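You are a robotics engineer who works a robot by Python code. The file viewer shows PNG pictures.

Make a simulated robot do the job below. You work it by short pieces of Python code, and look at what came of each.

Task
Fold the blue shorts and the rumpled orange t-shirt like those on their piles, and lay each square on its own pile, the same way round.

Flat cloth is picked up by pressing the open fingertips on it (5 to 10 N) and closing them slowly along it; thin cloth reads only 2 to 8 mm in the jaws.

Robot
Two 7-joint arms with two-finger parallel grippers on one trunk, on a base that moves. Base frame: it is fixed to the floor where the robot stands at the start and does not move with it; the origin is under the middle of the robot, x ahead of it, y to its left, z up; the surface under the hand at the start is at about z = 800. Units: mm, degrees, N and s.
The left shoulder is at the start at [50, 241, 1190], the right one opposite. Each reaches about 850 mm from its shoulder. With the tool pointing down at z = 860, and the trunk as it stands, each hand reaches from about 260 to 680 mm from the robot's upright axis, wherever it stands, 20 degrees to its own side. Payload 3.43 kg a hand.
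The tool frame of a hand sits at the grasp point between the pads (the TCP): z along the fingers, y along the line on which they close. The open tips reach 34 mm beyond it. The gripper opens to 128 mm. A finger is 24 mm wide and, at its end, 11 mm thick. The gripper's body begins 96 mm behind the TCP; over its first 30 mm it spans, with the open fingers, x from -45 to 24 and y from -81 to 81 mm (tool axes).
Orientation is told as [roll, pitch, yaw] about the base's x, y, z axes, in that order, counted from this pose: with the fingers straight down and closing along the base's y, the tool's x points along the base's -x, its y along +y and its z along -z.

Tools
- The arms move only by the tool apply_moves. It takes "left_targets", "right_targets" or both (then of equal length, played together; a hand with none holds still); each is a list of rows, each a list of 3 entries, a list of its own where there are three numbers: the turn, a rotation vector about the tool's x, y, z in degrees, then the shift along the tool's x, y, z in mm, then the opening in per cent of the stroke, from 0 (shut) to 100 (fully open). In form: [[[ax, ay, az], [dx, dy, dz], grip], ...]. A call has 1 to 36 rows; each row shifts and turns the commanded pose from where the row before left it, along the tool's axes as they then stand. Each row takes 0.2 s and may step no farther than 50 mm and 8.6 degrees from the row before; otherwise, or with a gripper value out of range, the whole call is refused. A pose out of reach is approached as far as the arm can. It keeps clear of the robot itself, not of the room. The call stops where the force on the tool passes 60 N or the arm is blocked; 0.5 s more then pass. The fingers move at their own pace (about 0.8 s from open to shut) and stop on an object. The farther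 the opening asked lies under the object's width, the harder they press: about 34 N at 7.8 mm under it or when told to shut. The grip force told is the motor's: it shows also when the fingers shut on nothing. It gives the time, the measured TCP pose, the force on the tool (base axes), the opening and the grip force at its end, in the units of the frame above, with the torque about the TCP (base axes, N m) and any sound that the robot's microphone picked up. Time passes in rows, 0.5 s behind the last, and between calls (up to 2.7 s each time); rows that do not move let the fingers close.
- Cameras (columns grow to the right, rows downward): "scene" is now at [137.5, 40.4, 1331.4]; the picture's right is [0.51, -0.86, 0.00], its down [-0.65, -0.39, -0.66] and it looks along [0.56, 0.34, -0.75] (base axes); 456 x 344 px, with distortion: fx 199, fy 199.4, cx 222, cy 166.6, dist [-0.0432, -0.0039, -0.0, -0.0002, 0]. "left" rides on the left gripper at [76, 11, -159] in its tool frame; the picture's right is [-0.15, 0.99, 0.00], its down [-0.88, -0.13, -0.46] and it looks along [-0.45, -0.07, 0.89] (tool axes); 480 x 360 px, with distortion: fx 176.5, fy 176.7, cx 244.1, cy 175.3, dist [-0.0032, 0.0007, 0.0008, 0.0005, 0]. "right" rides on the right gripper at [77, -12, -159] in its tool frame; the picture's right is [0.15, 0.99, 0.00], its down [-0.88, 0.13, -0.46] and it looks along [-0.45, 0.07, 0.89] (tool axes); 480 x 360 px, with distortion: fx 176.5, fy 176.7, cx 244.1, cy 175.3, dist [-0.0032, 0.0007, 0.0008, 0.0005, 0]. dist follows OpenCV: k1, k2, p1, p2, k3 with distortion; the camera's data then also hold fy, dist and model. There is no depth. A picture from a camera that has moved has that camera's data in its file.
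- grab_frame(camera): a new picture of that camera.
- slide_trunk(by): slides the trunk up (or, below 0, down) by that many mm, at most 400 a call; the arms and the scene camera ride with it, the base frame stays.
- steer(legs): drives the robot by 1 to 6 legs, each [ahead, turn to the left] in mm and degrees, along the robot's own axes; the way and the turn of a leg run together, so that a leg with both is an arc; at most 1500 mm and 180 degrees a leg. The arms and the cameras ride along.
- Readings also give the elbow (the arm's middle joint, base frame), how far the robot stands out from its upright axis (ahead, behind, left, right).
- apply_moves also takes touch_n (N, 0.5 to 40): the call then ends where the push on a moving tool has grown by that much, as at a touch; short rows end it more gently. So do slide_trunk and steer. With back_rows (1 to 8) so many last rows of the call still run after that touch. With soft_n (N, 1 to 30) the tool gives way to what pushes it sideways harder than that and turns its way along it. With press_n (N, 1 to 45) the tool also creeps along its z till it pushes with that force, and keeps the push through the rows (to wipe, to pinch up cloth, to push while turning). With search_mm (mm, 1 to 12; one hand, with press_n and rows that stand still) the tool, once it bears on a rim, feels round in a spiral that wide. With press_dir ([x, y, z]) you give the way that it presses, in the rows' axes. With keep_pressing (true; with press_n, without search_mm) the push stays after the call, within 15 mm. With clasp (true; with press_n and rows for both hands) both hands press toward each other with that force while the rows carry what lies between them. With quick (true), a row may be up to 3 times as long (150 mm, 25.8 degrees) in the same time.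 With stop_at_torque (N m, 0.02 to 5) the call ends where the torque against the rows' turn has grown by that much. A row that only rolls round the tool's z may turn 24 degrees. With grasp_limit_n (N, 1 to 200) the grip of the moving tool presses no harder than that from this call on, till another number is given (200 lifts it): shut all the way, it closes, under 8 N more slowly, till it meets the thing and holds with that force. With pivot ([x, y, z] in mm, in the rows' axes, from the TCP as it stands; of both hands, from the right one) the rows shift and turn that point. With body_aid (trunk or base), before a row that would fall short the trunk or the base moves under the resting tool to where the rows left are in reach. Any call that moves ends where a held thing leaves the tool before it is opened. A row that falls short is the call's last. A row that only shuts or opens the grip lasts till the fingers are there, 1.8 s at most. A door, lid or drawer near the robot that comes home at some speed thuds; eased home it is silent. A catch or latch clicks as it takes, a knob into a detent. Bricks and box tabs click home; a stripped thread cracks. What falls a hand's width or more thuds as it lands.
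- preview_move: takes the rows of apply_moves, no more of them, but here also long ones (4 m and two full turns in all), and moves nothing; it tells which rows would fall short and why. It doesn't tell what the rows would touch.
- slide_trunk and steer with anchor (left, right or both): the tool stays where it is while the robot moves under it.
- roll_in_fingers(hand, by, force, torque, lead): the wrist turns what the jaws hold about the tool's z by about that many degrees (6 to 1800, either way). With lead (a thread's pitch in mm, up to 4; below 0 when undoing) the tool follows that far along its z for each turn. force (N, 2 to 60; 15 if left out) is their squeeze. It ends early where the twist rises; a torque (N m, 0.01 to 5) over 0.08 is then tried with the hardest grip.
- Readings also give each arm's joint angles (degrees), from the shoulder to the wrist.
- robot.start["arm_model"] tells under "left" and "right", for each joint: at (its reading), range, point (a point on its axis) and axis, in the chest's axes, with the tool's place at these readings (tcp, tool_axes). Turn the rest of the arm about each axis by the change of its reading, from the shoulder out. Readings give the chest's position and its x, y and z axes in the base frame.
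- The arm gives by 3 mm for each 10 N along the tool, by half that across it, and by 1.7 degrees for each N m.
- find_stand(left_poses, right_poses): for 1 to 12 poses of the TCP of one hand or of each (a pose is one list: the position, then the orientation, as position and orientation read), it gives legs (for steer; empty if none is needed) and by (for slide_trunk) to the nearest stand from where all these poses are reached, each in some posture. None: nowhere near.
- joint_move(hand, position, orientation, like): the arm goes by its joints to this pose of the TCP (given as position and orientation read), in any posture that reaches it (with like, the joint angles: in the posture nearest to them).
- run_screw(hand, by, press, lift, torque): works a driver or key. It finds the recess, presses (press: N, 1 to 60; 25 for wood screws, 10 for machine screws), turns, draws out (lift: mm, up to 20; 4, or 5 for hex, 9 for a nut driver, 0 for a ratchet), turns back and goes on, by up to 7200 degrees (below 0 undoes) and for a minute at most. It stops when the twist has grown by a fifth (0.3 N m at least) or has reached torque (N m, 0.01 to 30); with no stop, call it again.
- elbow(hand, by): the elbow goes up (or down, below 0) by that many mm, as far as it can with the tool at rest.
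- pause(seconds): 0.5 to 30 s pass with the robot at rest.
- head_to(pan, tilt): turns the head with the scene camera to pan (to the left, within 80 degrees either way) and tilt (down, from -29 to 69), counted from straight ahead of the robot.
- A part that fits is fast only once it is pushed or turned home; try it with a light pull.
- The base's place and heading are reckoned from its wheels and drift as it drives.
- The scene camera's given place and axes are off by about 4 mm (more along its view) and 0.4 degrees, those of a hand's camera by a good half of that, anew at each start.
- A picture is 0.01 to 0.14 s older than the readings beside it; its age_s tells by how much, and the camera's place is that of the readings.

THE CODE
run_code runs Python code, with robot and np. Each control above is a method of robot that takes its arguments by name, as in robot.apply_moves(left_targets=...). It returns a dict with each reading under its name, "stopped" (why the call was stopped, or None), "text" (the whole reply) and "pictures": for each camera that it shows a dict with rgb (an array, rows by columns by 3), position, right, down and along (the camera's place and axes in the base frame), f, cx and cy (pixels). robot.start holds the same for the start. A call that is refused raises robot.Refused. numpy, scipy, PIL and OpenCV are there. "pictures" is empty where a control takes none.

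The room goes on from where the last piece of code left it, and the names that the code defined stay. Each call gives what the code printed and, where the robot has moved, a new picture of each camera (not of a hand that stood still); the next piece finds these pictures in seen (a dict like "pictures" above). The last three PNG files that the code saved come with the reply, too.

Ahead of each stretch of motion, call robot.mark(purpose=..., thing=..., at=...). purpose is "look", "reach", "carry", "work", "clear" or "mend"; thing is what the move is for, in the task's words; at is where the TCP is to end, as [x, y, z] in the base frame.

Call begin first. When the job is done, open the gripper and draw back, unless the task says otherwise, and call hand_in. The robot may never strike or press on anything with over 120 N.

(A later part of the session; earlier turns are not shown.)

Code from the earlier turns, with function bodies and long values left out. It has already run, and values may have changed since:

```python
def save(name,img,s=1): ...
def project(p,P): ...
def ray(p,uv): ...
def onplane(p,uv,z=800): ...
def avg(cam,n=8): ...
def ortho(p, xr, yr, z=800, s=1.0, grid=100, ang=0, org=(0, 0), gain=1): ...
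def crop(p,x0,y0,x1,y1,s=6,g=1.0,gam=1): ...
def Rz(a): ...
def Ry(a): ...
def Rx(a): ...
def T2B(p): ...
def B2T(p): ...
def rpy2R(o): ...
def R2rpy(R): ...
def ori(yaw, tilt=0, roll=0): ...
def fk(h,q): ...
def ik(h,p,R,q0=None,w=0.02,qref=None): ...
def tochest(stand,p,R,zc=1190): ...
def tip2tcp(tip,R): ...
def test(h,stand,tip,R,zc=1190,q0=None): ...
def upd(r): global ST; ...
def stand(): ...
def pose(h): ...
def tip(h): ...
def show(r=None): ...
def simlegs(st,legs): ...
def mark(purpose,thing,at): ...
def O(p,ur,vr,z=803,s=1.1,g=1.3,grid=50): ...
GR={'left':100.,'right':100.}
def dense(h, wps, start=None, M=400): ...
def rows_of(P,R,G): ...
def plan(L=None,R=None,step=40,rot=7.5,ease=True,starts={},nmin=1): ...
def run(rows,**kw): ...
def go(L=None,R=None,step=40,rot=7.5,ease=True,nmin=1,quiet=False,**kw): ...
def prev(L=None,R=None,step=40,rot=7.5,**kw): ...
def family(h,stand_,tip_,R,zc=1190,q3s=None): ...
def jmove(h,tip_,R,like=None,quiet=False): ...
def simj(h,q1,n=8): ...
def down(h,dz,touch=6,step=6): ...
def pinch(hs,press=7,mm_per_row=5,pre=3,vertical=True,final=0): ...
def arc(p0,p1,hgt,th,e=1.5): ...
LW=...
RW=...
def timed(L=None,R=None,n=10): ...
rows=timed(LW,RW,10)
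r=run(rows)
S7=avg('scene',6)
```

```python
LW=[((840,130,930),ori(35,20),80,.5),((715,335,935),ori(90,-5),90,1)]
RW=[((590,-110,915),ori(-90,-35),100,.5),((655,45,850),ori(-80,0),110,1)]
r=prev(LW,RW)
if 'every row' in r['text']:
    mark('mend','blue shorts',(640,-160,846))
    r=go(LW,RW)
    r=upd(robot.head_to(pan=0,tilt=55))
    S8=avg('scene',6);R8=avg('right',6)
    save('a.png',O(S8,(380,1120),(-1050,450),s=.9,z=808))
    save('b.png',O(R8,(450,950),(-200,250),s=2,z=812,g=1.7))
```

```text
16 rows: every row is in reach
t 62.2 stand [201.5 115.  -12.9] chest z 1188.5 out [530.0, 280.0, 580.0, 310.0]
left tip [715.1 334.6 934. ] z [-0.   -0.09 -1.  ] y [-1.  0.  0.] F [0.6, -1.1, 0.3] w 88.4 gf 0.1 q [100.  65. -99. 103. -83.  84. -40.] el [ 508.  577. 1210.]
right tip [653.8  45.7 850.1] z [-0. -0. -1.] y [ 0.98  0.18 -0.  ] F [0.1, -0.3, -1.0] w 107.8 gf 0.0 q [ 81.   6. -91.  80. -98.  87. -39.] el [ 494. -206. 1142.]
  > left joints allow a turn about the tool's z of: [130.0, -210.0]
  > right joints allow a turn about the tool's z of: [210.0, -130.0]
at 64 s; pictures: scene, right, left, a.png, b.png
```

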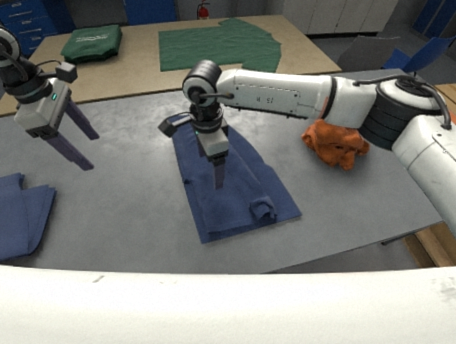

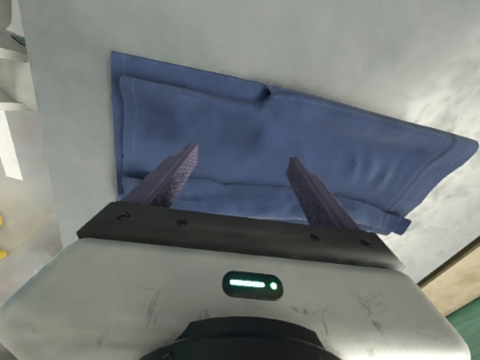

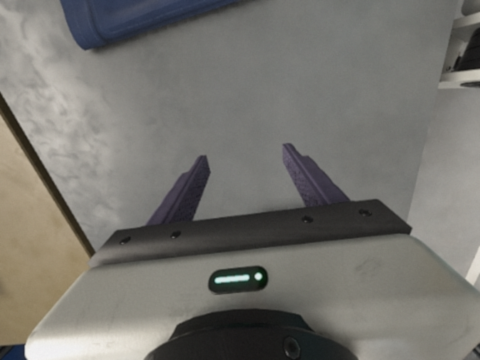

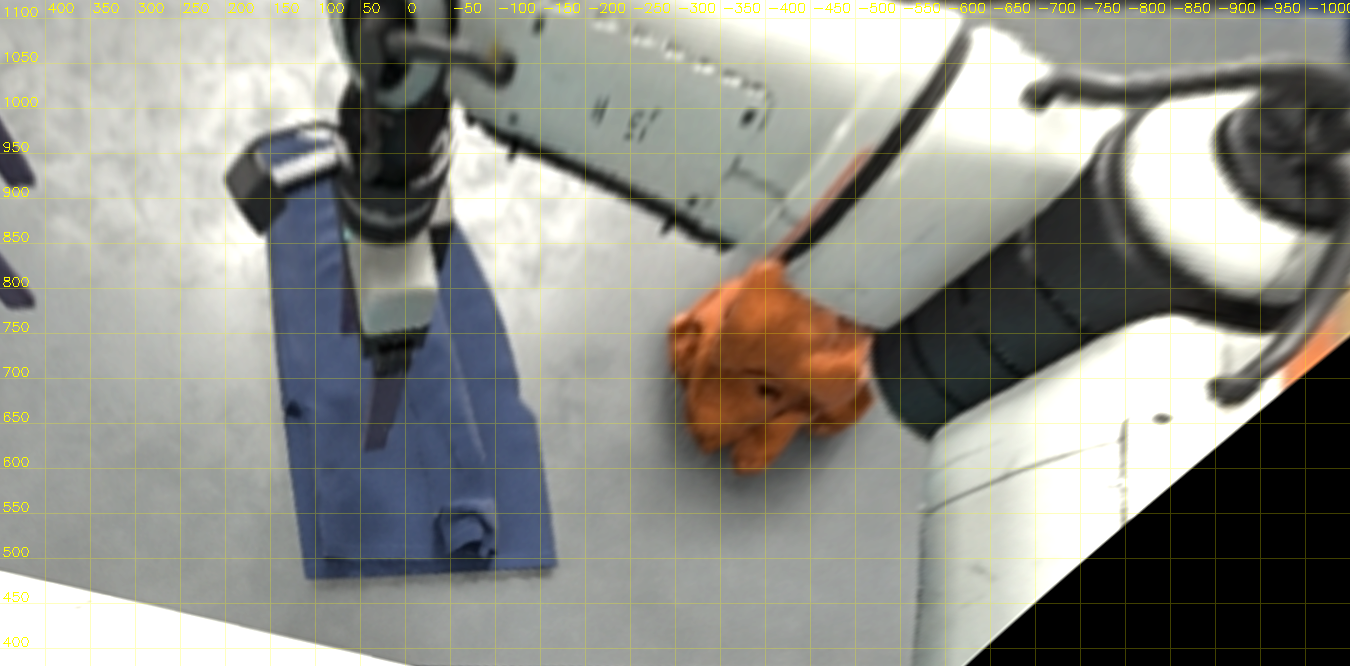

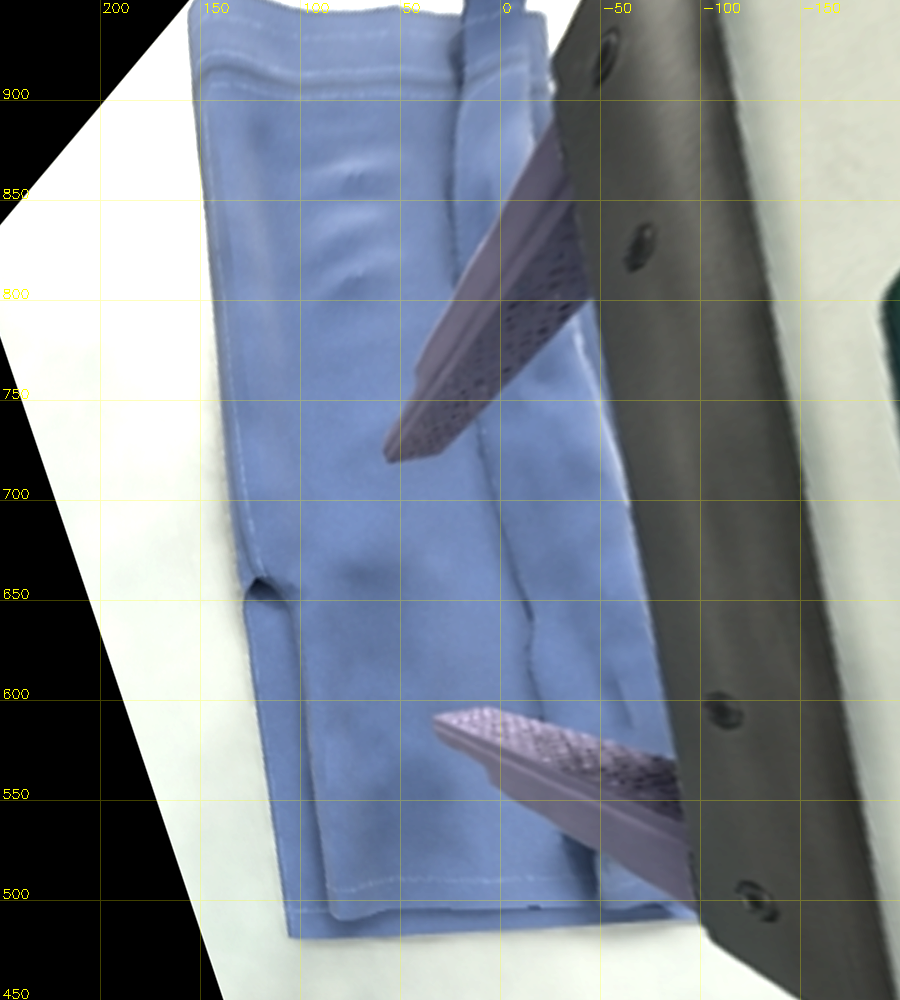

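```python
Rs=ori(-80,0)
r=go(R=[((656,32,822),Rs,108,1),((658,22,810.5),Rs,108,1.6),((662,0,810.5),Rs,108,2.6),((670,-45,810.5),Rs,108,4.6)],step=15)
R9=avg('right',4)
save('a.png',crop(R9,90,20,480,230,3.5,1.8))
```

```text
t 65.7 stand [201.5 115.  -12.9] chest z 1188.5 out [560.0, 280.0, 580.0, 380.0]
left tip [715.2 334.8 933.8] z [-0.   -0.09 -1.  ] y [-1. -0.  0.] F [1.4, -1.1, 0.6] w 88.4 gf 0.0 q [100.  65. -99. 103. -83.  84. -40.] el [ 508.  577. 1210.]
right tip [670.2 -45.  809.9] z [ 0.    0.01 -1.  ] y [0.98 0.18 0.  ] F [-0.8, -0.7, -1.0] w 107.8 gf 0.1 q [  78.   18.  -93.   80. -100.   81.  -49.] el [ 468. -265. 1126.]
  > right joints allow a turn about the tool's z of: [240.0, -120.0]
at 66 s; pictures: scene, right, a.png
```

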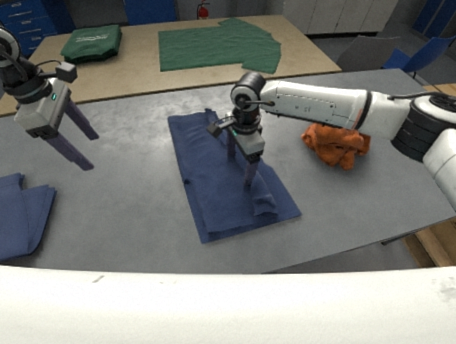

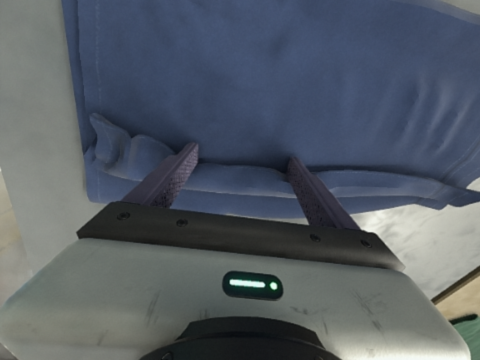

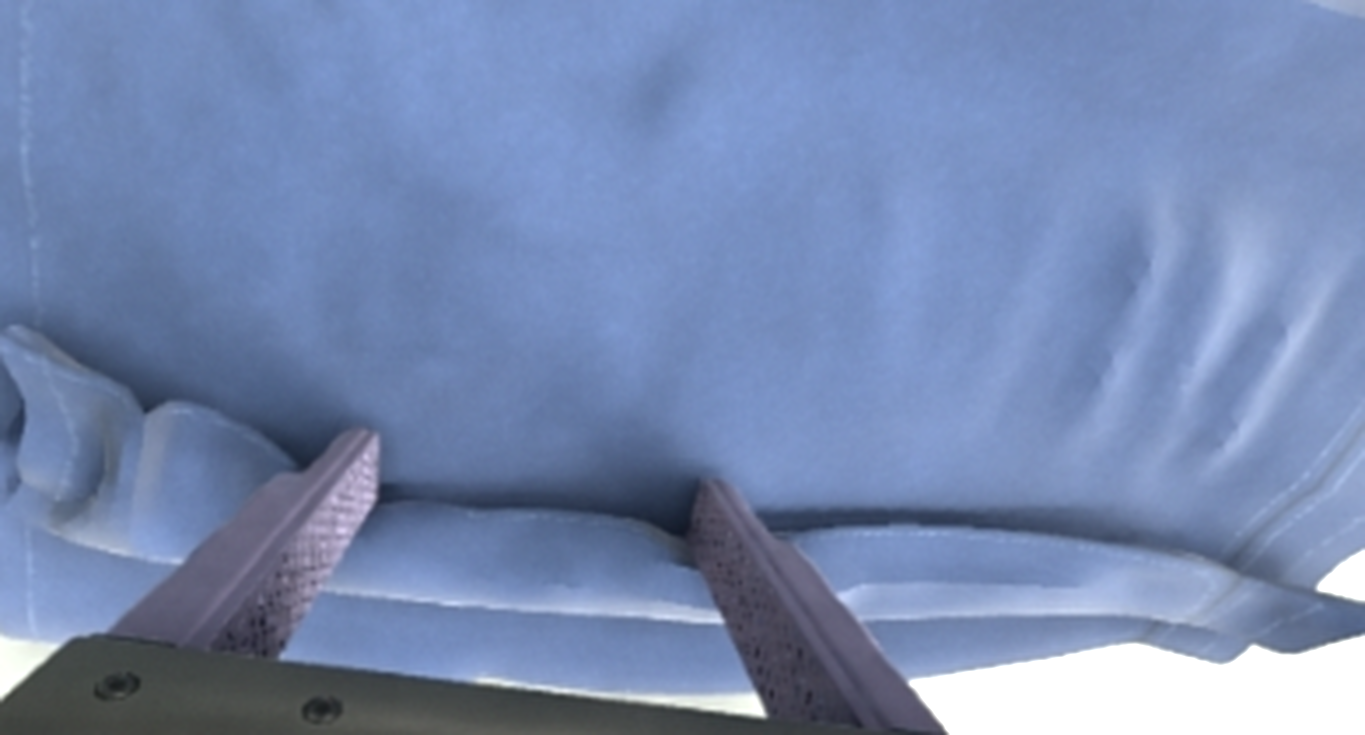

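```python
r=go(R=[((680,-100,811),Rs,108,1),((686,-135,812),Rs,108,1.6),((690,-160,835),Rs,108,2.3)],step=15)
R9=avg('right',4);S9=avg('scene',6)
save('a.png',crop(R9,40,0,480,230,3,1.8))
save('b.png',O(S9,(380,1020),(-350,450),s=1.5,z=808))
```

```text
t 68.3 stand [201.5 115.  -12.9] chest z 1188.5 out [610.0, 280.0, 580.0, 440.0]
left tip [715.2 334.9 933.8] z [-0.   -0.09 -1.  ] y [-1. -0.  0.] F [1.4, -1.1, 0.7] w 88.4 gf 0.1 q [100.  65. -99. 103. -83.  84. -40.] el [ 508.  577. 1210.]
right tip [ 688.8 -159.8  835.3] z [ 0. -0. -1.] y [0.99 0.17 0.  ] F [-0.5, 0.3, -0.9] w 107.8 gf 0.1 q [ 81.  29. -91.  78. -97.  83. -64.] el [ 437. -320. 1145.]
  > right joints allow a turn about the tool's z of: [240.0, -100.0]
at 68 s; pictures: scene, right, a.png, b.png
```

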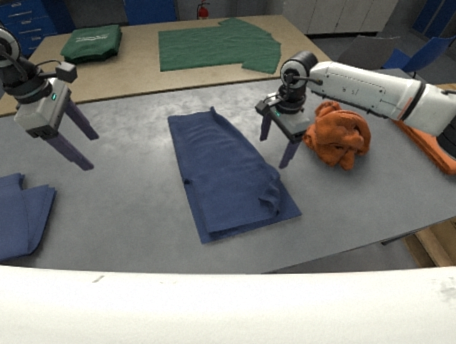

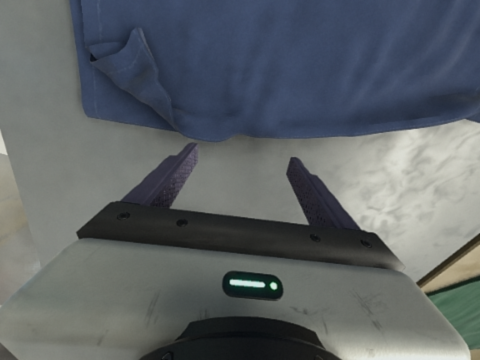

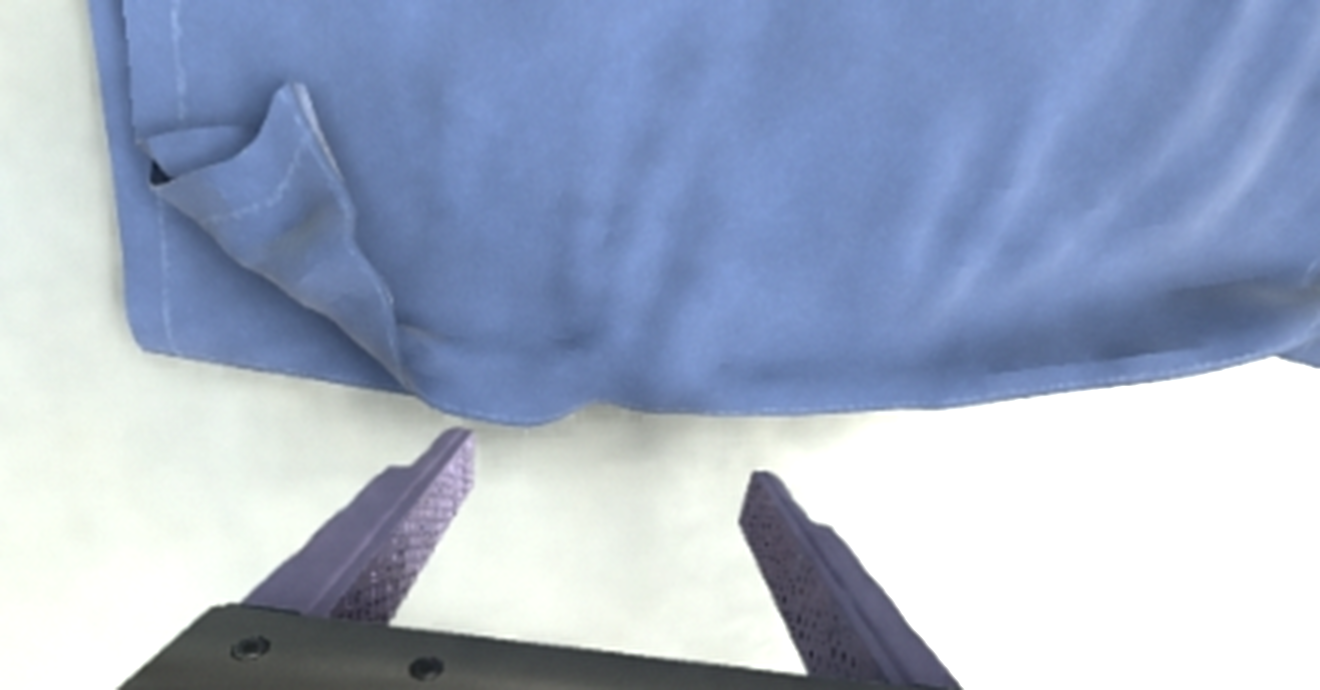

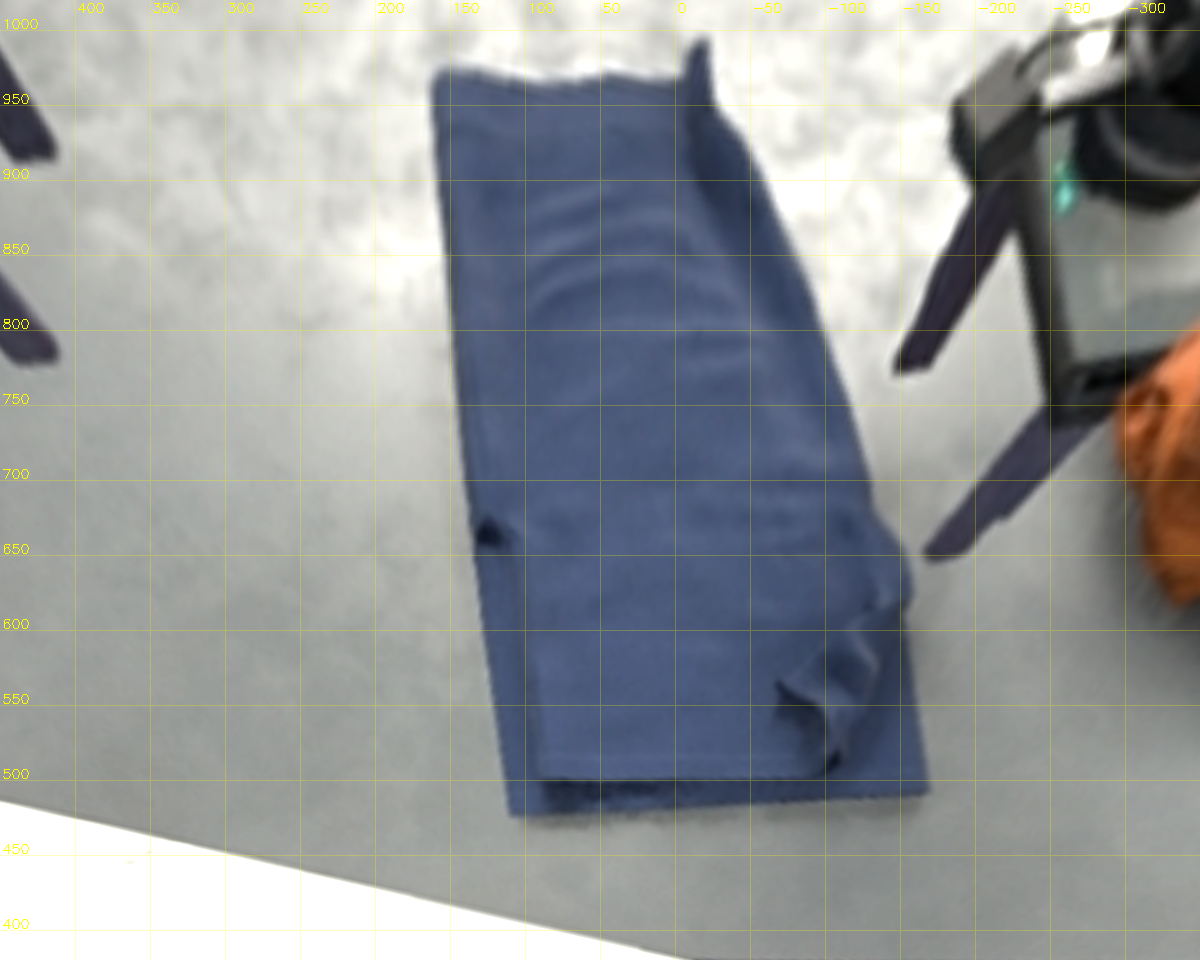

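```python
save('a.png',O(R9,(450,1000),(-220,50),s=2.2,z=813,g=1.8))
```

```text
at 68 s; pictures: a.png
```

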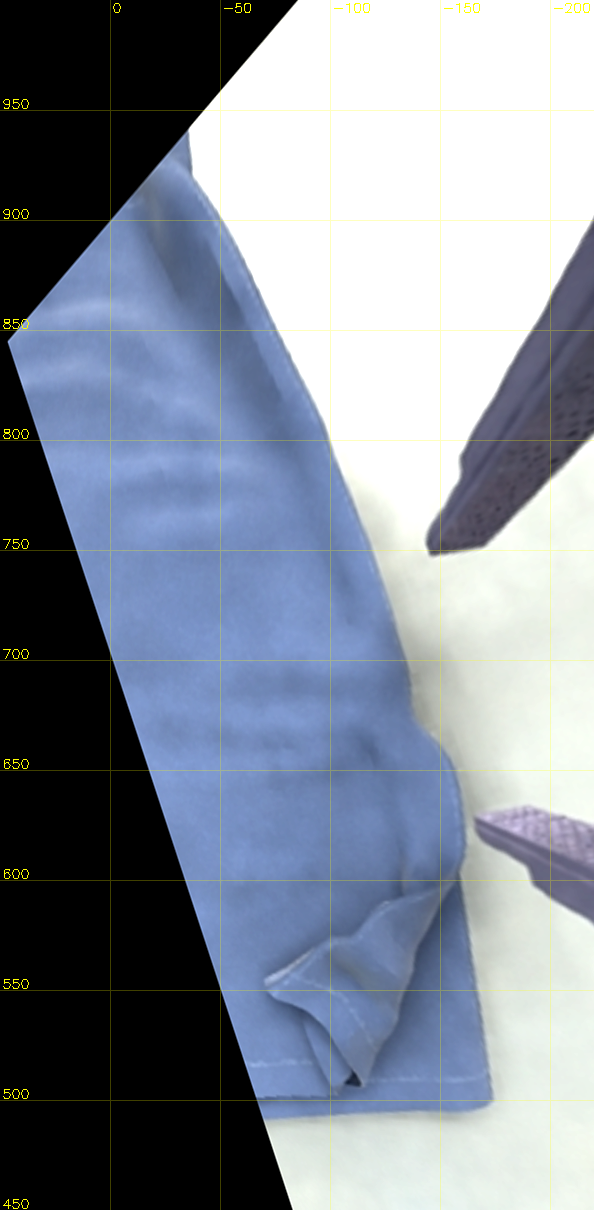

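```python
Rs=ori(-115,0)
mark('mend','blue shorts',(497,-190,846))
r=go(R=[((640,-105,858),ori(-95,0),60,1),((580,-42,845),Rs,24,2),((570,-38,822),Rs,24,2.5),((565,-47,811),Rs,24,2.9)],step=30,quiet=True)
r=go(R=[((535,-112,811),Rs,24,1),((503,-178,811.5),Rs,24,2),((497,-197,835),Rs,24,2.5)],step=15)
R9=avg('right',4);S9=avg('scene',6)
save('a.png',crop(R9,40,0,480,230,3,1.8))
save('b.png',O(S9,(380,1020),(-350,450),s=1.5,z=808))
```

```text
t 73.4 stand [201.5 115.  -12.9] chest z 1188.1 out [520.0, 280.0, 580.0, 560.0]
left tip [715.3 334.9 933.7] z [-0.   -0.09 -1.  ] y [-1. -0.  0.] F [0.3, -1.1, -0.8] w 88.4 gf 0.0 q [100.  65. -99. 103. -83.  84. -40.] el [ 508.  577. 1209.]
right tip [ 497.6 -197.5  835.4] z [ 0. -0. -1.] y [ 0.91 -0.42  0.  ] F [-0.6, -0.5, -0.8] w 24.1 gf 0.1 q [  78.   61.  -94.  125. -103.   82.  -13.] el [ 299. -418. 1153.]
  > right joints allow a turn about the tool's z of: [180.0, -160.0]
at 73 s; pictures: scene, right, a.png, b.png
```

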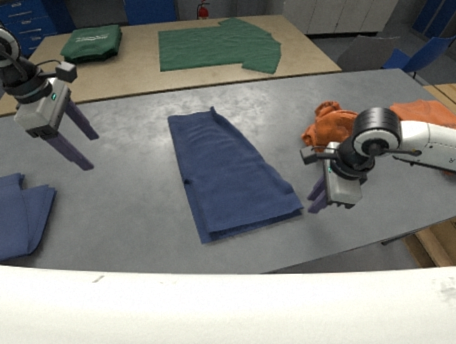

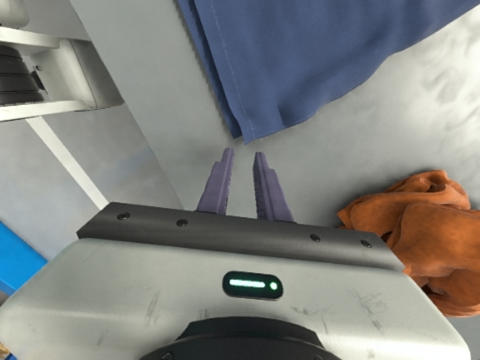

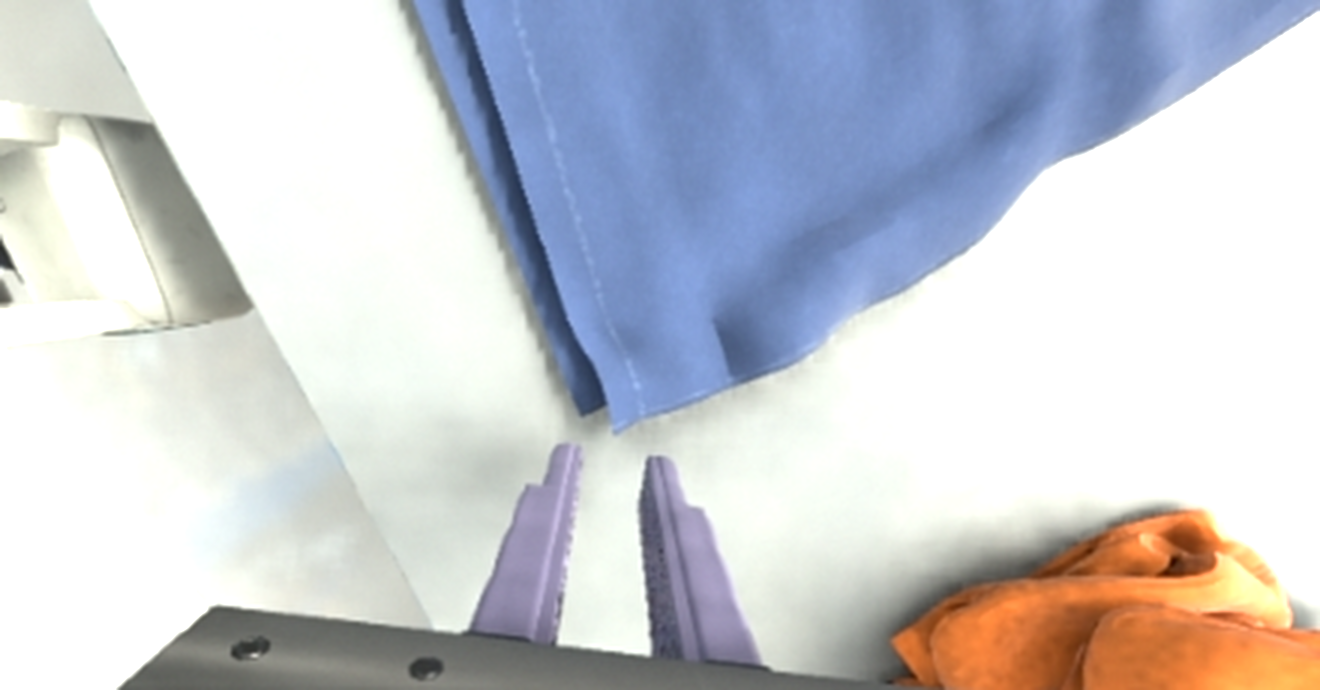

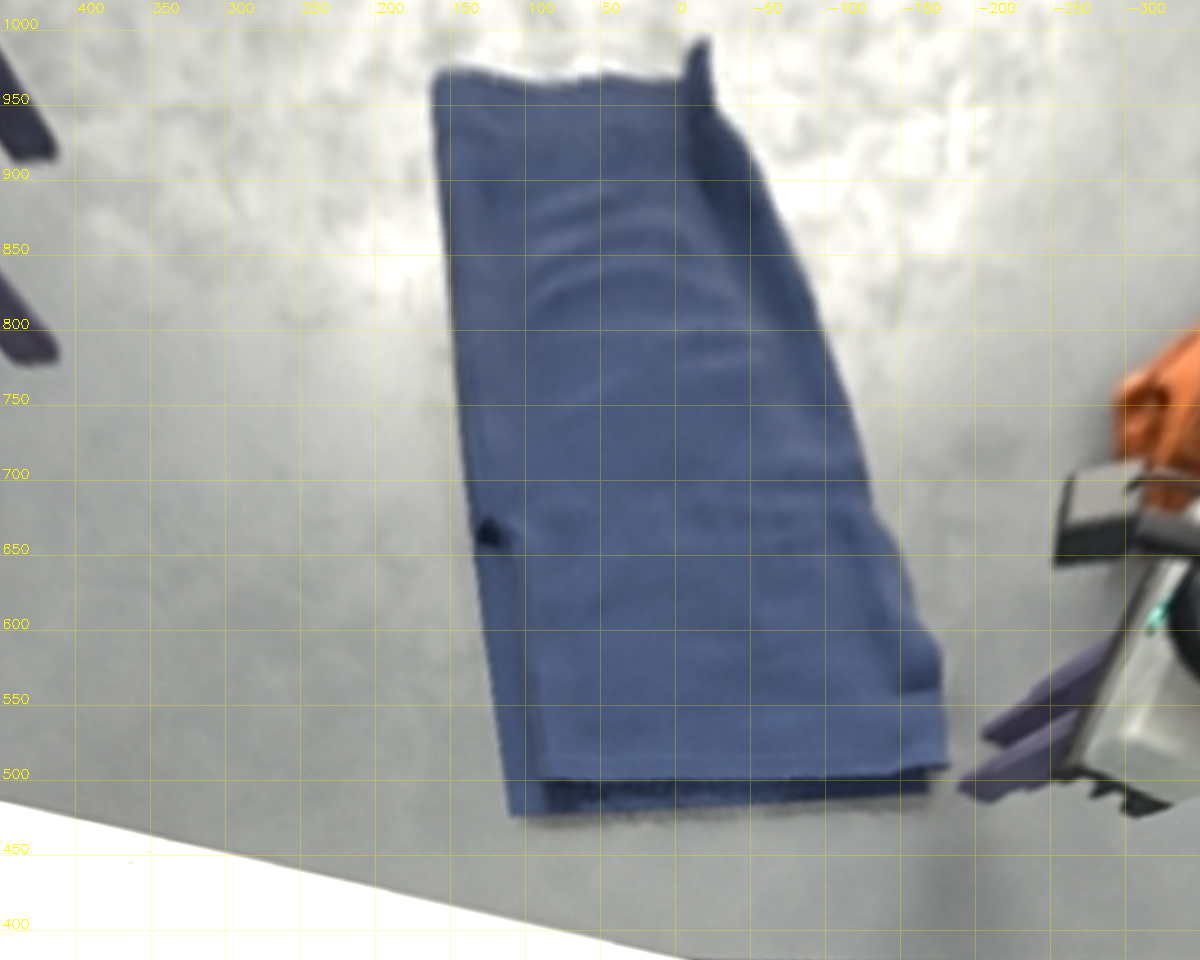

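```python
RLg=ori(93,-12);RRg=ori(-87,-12)
PL=np.array([691,84,812.]);PR=np.array([701,-92,812.])
LW=[((700,170,890),ori(92,-10),92,1),(PL+[0,0,28],RLg,92,1.7),(PL+[0,0,8],RLg,92,2)]
RW=[((620,-135,880),ori(-98,-8),80,1),(PR+[0,0,28],RRg,92,1.7),(PR+[0,0,8],RRg,92,2)]
r=prev(LW,RW,step=30)
if 'every row' in r['text']:
    mark('reach','blue shorts',tip2tcp(PL,RLg))
    r=go(LW,RW,step=30)
    save('a.png',np.hstack([O(avg(c,3),(560,820),(-170,170),s=2,z=810,g=1.8) for c in('left','right')]))
```

```text
11 rows: every row is in reach
t 76.1 stand [201.4 115.  -12.9] chest z 1186.7 out [610.0, 280.0, 450.0, 420.0]
left tip [690.3  84.  818.8] z [ 0.01 -0.21 -0.98] y [-1.   -0.05 -0.  ] F [-1.1, -0.8, 0.5] w 91.5 gf 0.0 q [  86.   30. -104.   94.  -92.   63.  -11.] el [ 605.  418. 1164.]
right tip [700.8 -91.3 819.7] z [-0.01  0.21 -0.98] y [ 1.    0.05 -0.  ] F [-0.8, -0.4, -0.2] w 92.1 gf 0.1 q [ 77.  25. -88.  72. -89.  77. -61.] el [ 447. -300. 1124.]
  > left joints allow a turn about the tool's z of: [160.0, -180.0]
  > right joints allow a turn about the tool's z of: [230.0, -110.0]
at 76 s; pictures: scene, right, left, a.png
```

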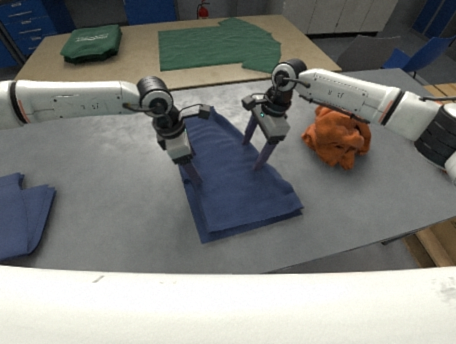

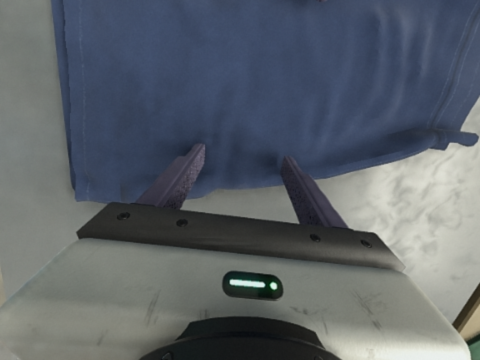

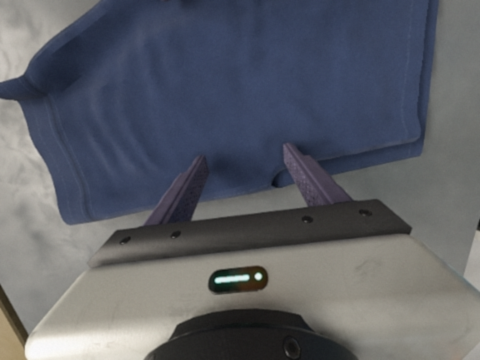

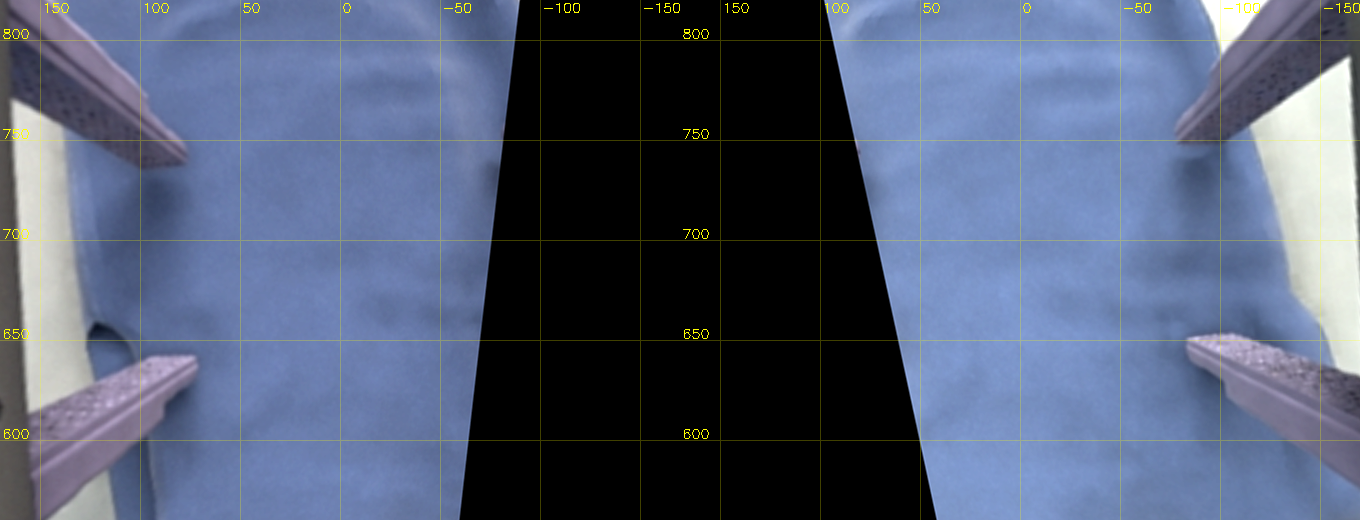

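```python
def pinch(hs,press=7,mm_per_row=5.5,pre=3,vertical=True,last=14):
    if isinstance(hs,str): hs=[hs]
    n=max(1,int(np.floor((min(GR[h] for h in hs)*1.28-last)/mm_per_row))); kw={}
    for h in hs:
        gs=[GR[h]]*pre+list(np.linspace(GR[h],last/1.28,n+1)[1:])+[0]*3
        kw[h+'_targets']=[[[0,0,0],[0,0,0],float(g)] for g in gs]
    if vertical: kw['press_dir']=[float(x) for x in pose(hs[0])[1].T@np.array([0,0,-1.])]
    r=upd(robot.apply_moves(press_n=press,**kw))
    for h in hs: GR[h]=0
    show(r); return r
mark('work','blue shorts',tip2tcp(PL,RLg))
r=pinch(['left','right'],press=9,pre=6)
save('a.png',np.vstack([crop(avg(c,3),60,30,440,230,3,1.8) for c in('left','right')]))
```

```text
t 82.4 stand [201.5 115.  -12.9] chest z 1186.8 out [610.0, 280.0, 450.0, 410.0]
left tip [691.3  82.6 809.3] z [ 0.02 -0.22 -0.98] y [-1.   -0.05 -0.01] F [1.1, -1.4, 11.0] w 11.6 gf 28.7 q [  85.   30. -104.   93.  -93.   62.  -11.] el [ 605.  417. 1157.]
right tip [703.1 -89.9 806.8] z [-0.    0.21 -0.98] y [1.   0.05 0.01] F [0.1, 1.3, 9.8] w 8.2 gf 19.0 q [ 76.  24. -89.  70. -90.  75. -61.] el [ 447. -297. 1117.]
  > left joints allow a turn about the tool's z of: [160.0, -180.0]
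  > right joints allow a turn about the tool's z of: [230.0, -110.0]
at 82 s; pictures: scene, right, left, a.png
```

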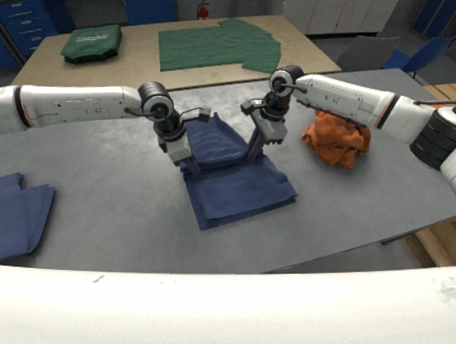

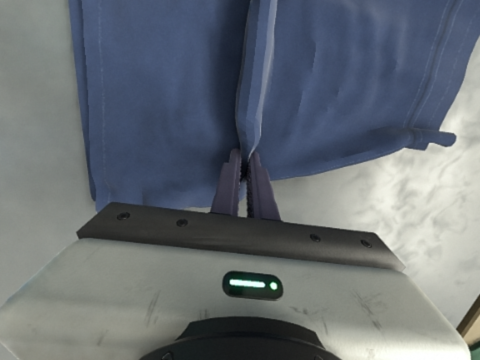

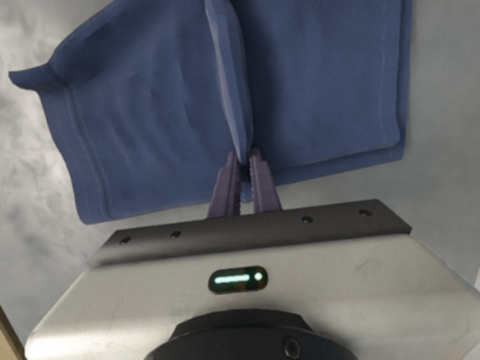

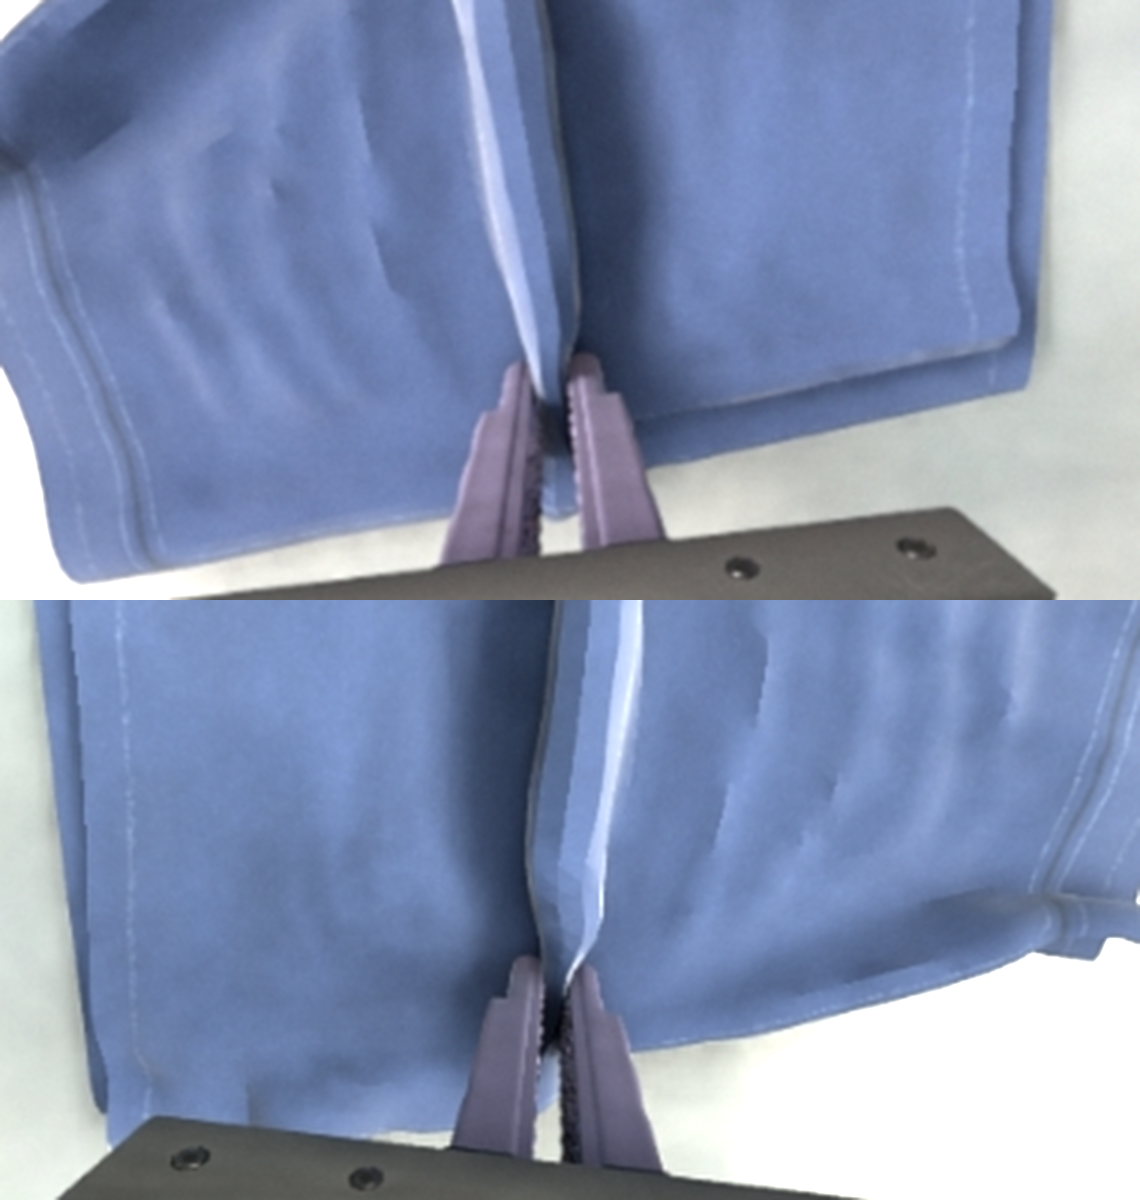

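```python
def Ryw(a): return Ry(-a)   # tilt fingers forward (table +u)
PL=tip('left');PR=tip('right')
def pair(c,yaw,tilt,sep=173,out=12):
    M=Rz(yaw); c=np.array(c,float)
    return (c+M@[0,sep/2,0],M@Ryw(tilt)@ori(90,-out)),(c-M@[0,sep/2,0],M@Ryw(tilt)@ori(-90,-out))
def pw(lst,g=0,**kw):
    L=[];R=[]
    for i,w in enumerate(lst):
        a,b=pair(*w[:3],**kw); t=(w[3],) if len(w)>3 else ()
        L.append((a[0],a[1],g)+t);R.append((b[0],b[1],g)+t)
    return L,R
LW,RW=pw([((697,-4,860),3,0),((697,-4,960),3,12),((697,-4,1110),3,38)])
r=prev(LW,RW,step=25)
if 'every row' in r['text']:
    mark('carry','blue shorts',(535,735,885))
    r=go(LW,RW,step=25)
    save('a.png',np.vstack([crop(avg(c,1),60,0,440,230,3,1.8) for c in('left','right')]))
```

```text
13 rows: every row is in reach
t 85.5 stand [201.5 115.  -12.9] chest z 1188.5 out [550.0, 280.0, 430.0, 520.0]
left tip [ 692.7   80.2 1103.8] z [ 0.61 -0.16 -0.78] y [-0.79 -0.04 -0.61] F [0.7, -1.1, 0.5] w 8.0 gf 23.7 q [ 119.   30.  -94.  121. -102.   85.   14.] el [ 574.  422. 1323.]
right tip [ 702.3  -91.8 1103.7] z [ 0.58  0.24 -0.78] y [0.8  0.04 0.6 ] F [-0.1, 0.6, -3.5] w 7.7 gf 17.4 q [ 98.  46. -75. 113. -98.  74. -41.] el [ 370. -382. 1224.]
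  > left joints allow a turn about the tool's z of: [180.0, -160.0]
  > right joints allow a turn about the tool's z of: [210.0, -130.0]
at 87 s; pictures: scene, right, left, a.png
```

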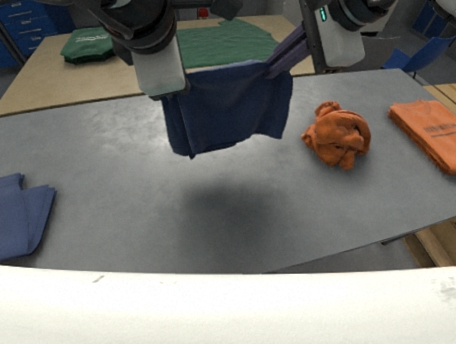

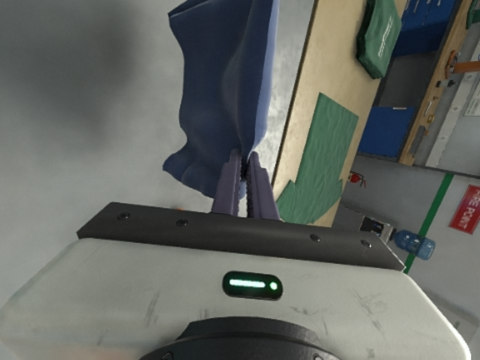

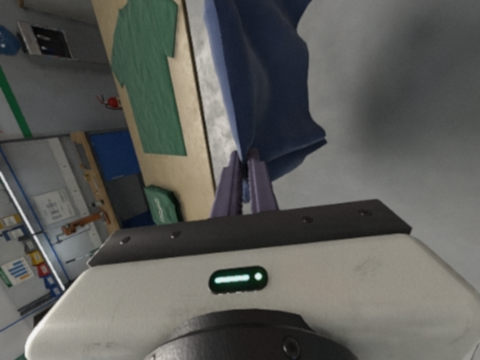

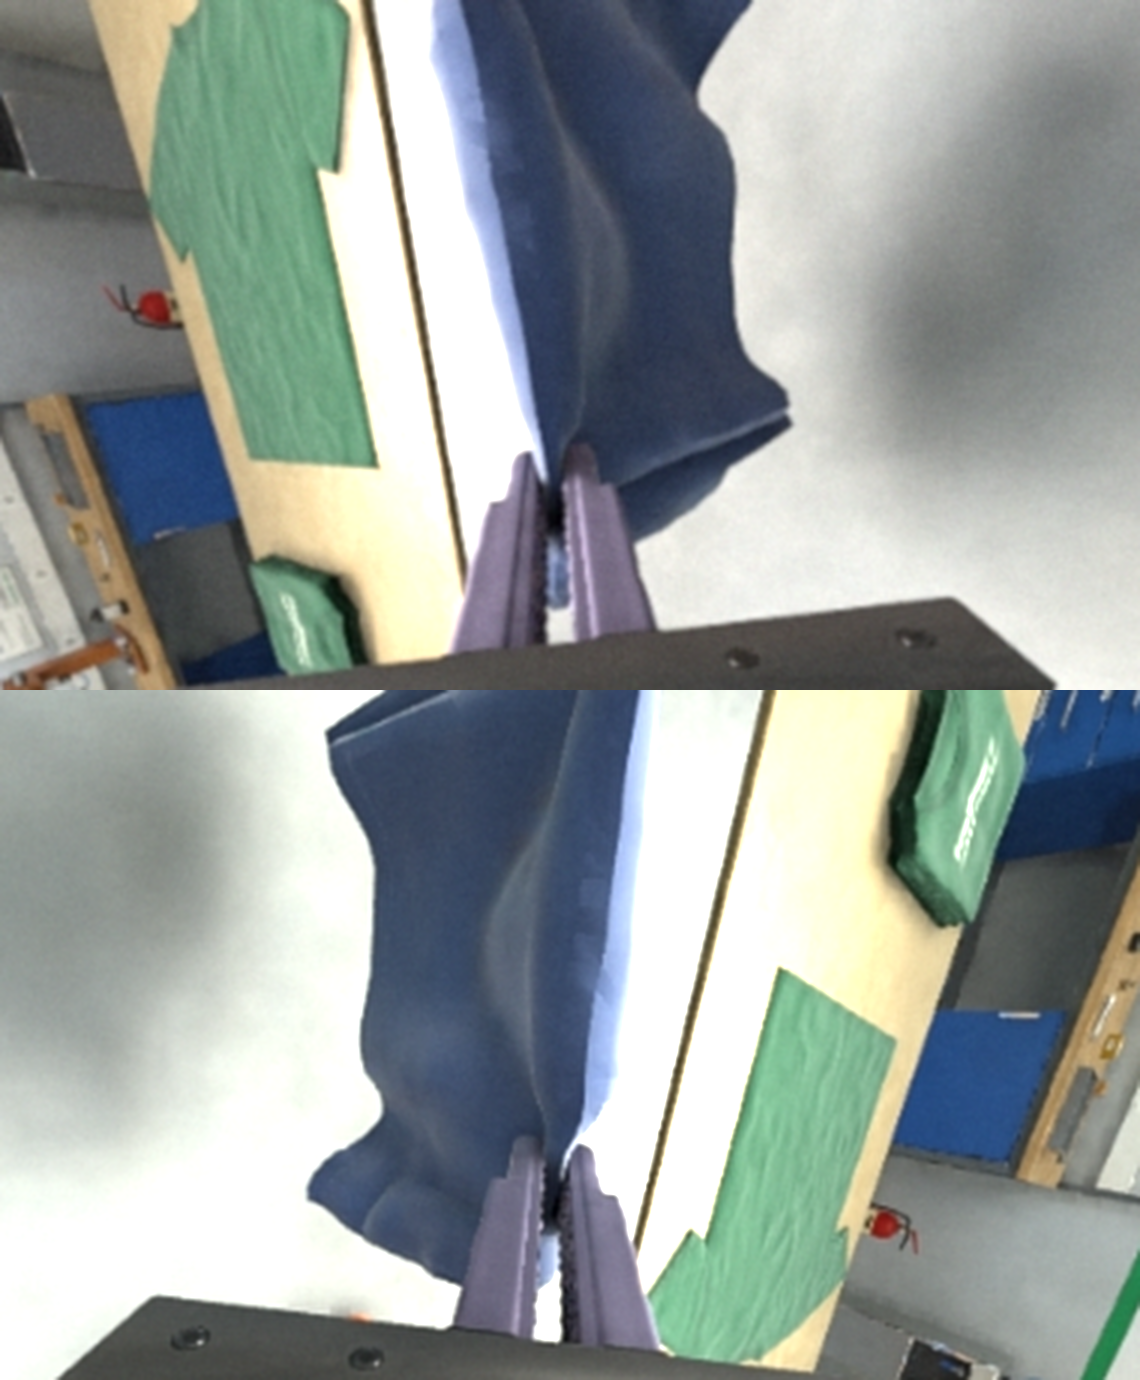

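```python
S10=avg('scene',20)
save('a.png',crop(S10,290,80,456,190,8,1.3))
save('b.png',O(S10,(380,1120),(-1100,-200),s=1.4,z=835,g=1.2))
save('c.png',crop(S10,140,40,320,180,6,2.2))
```

```text
at 90 s; pictures: a.png, b.png, c.png
```

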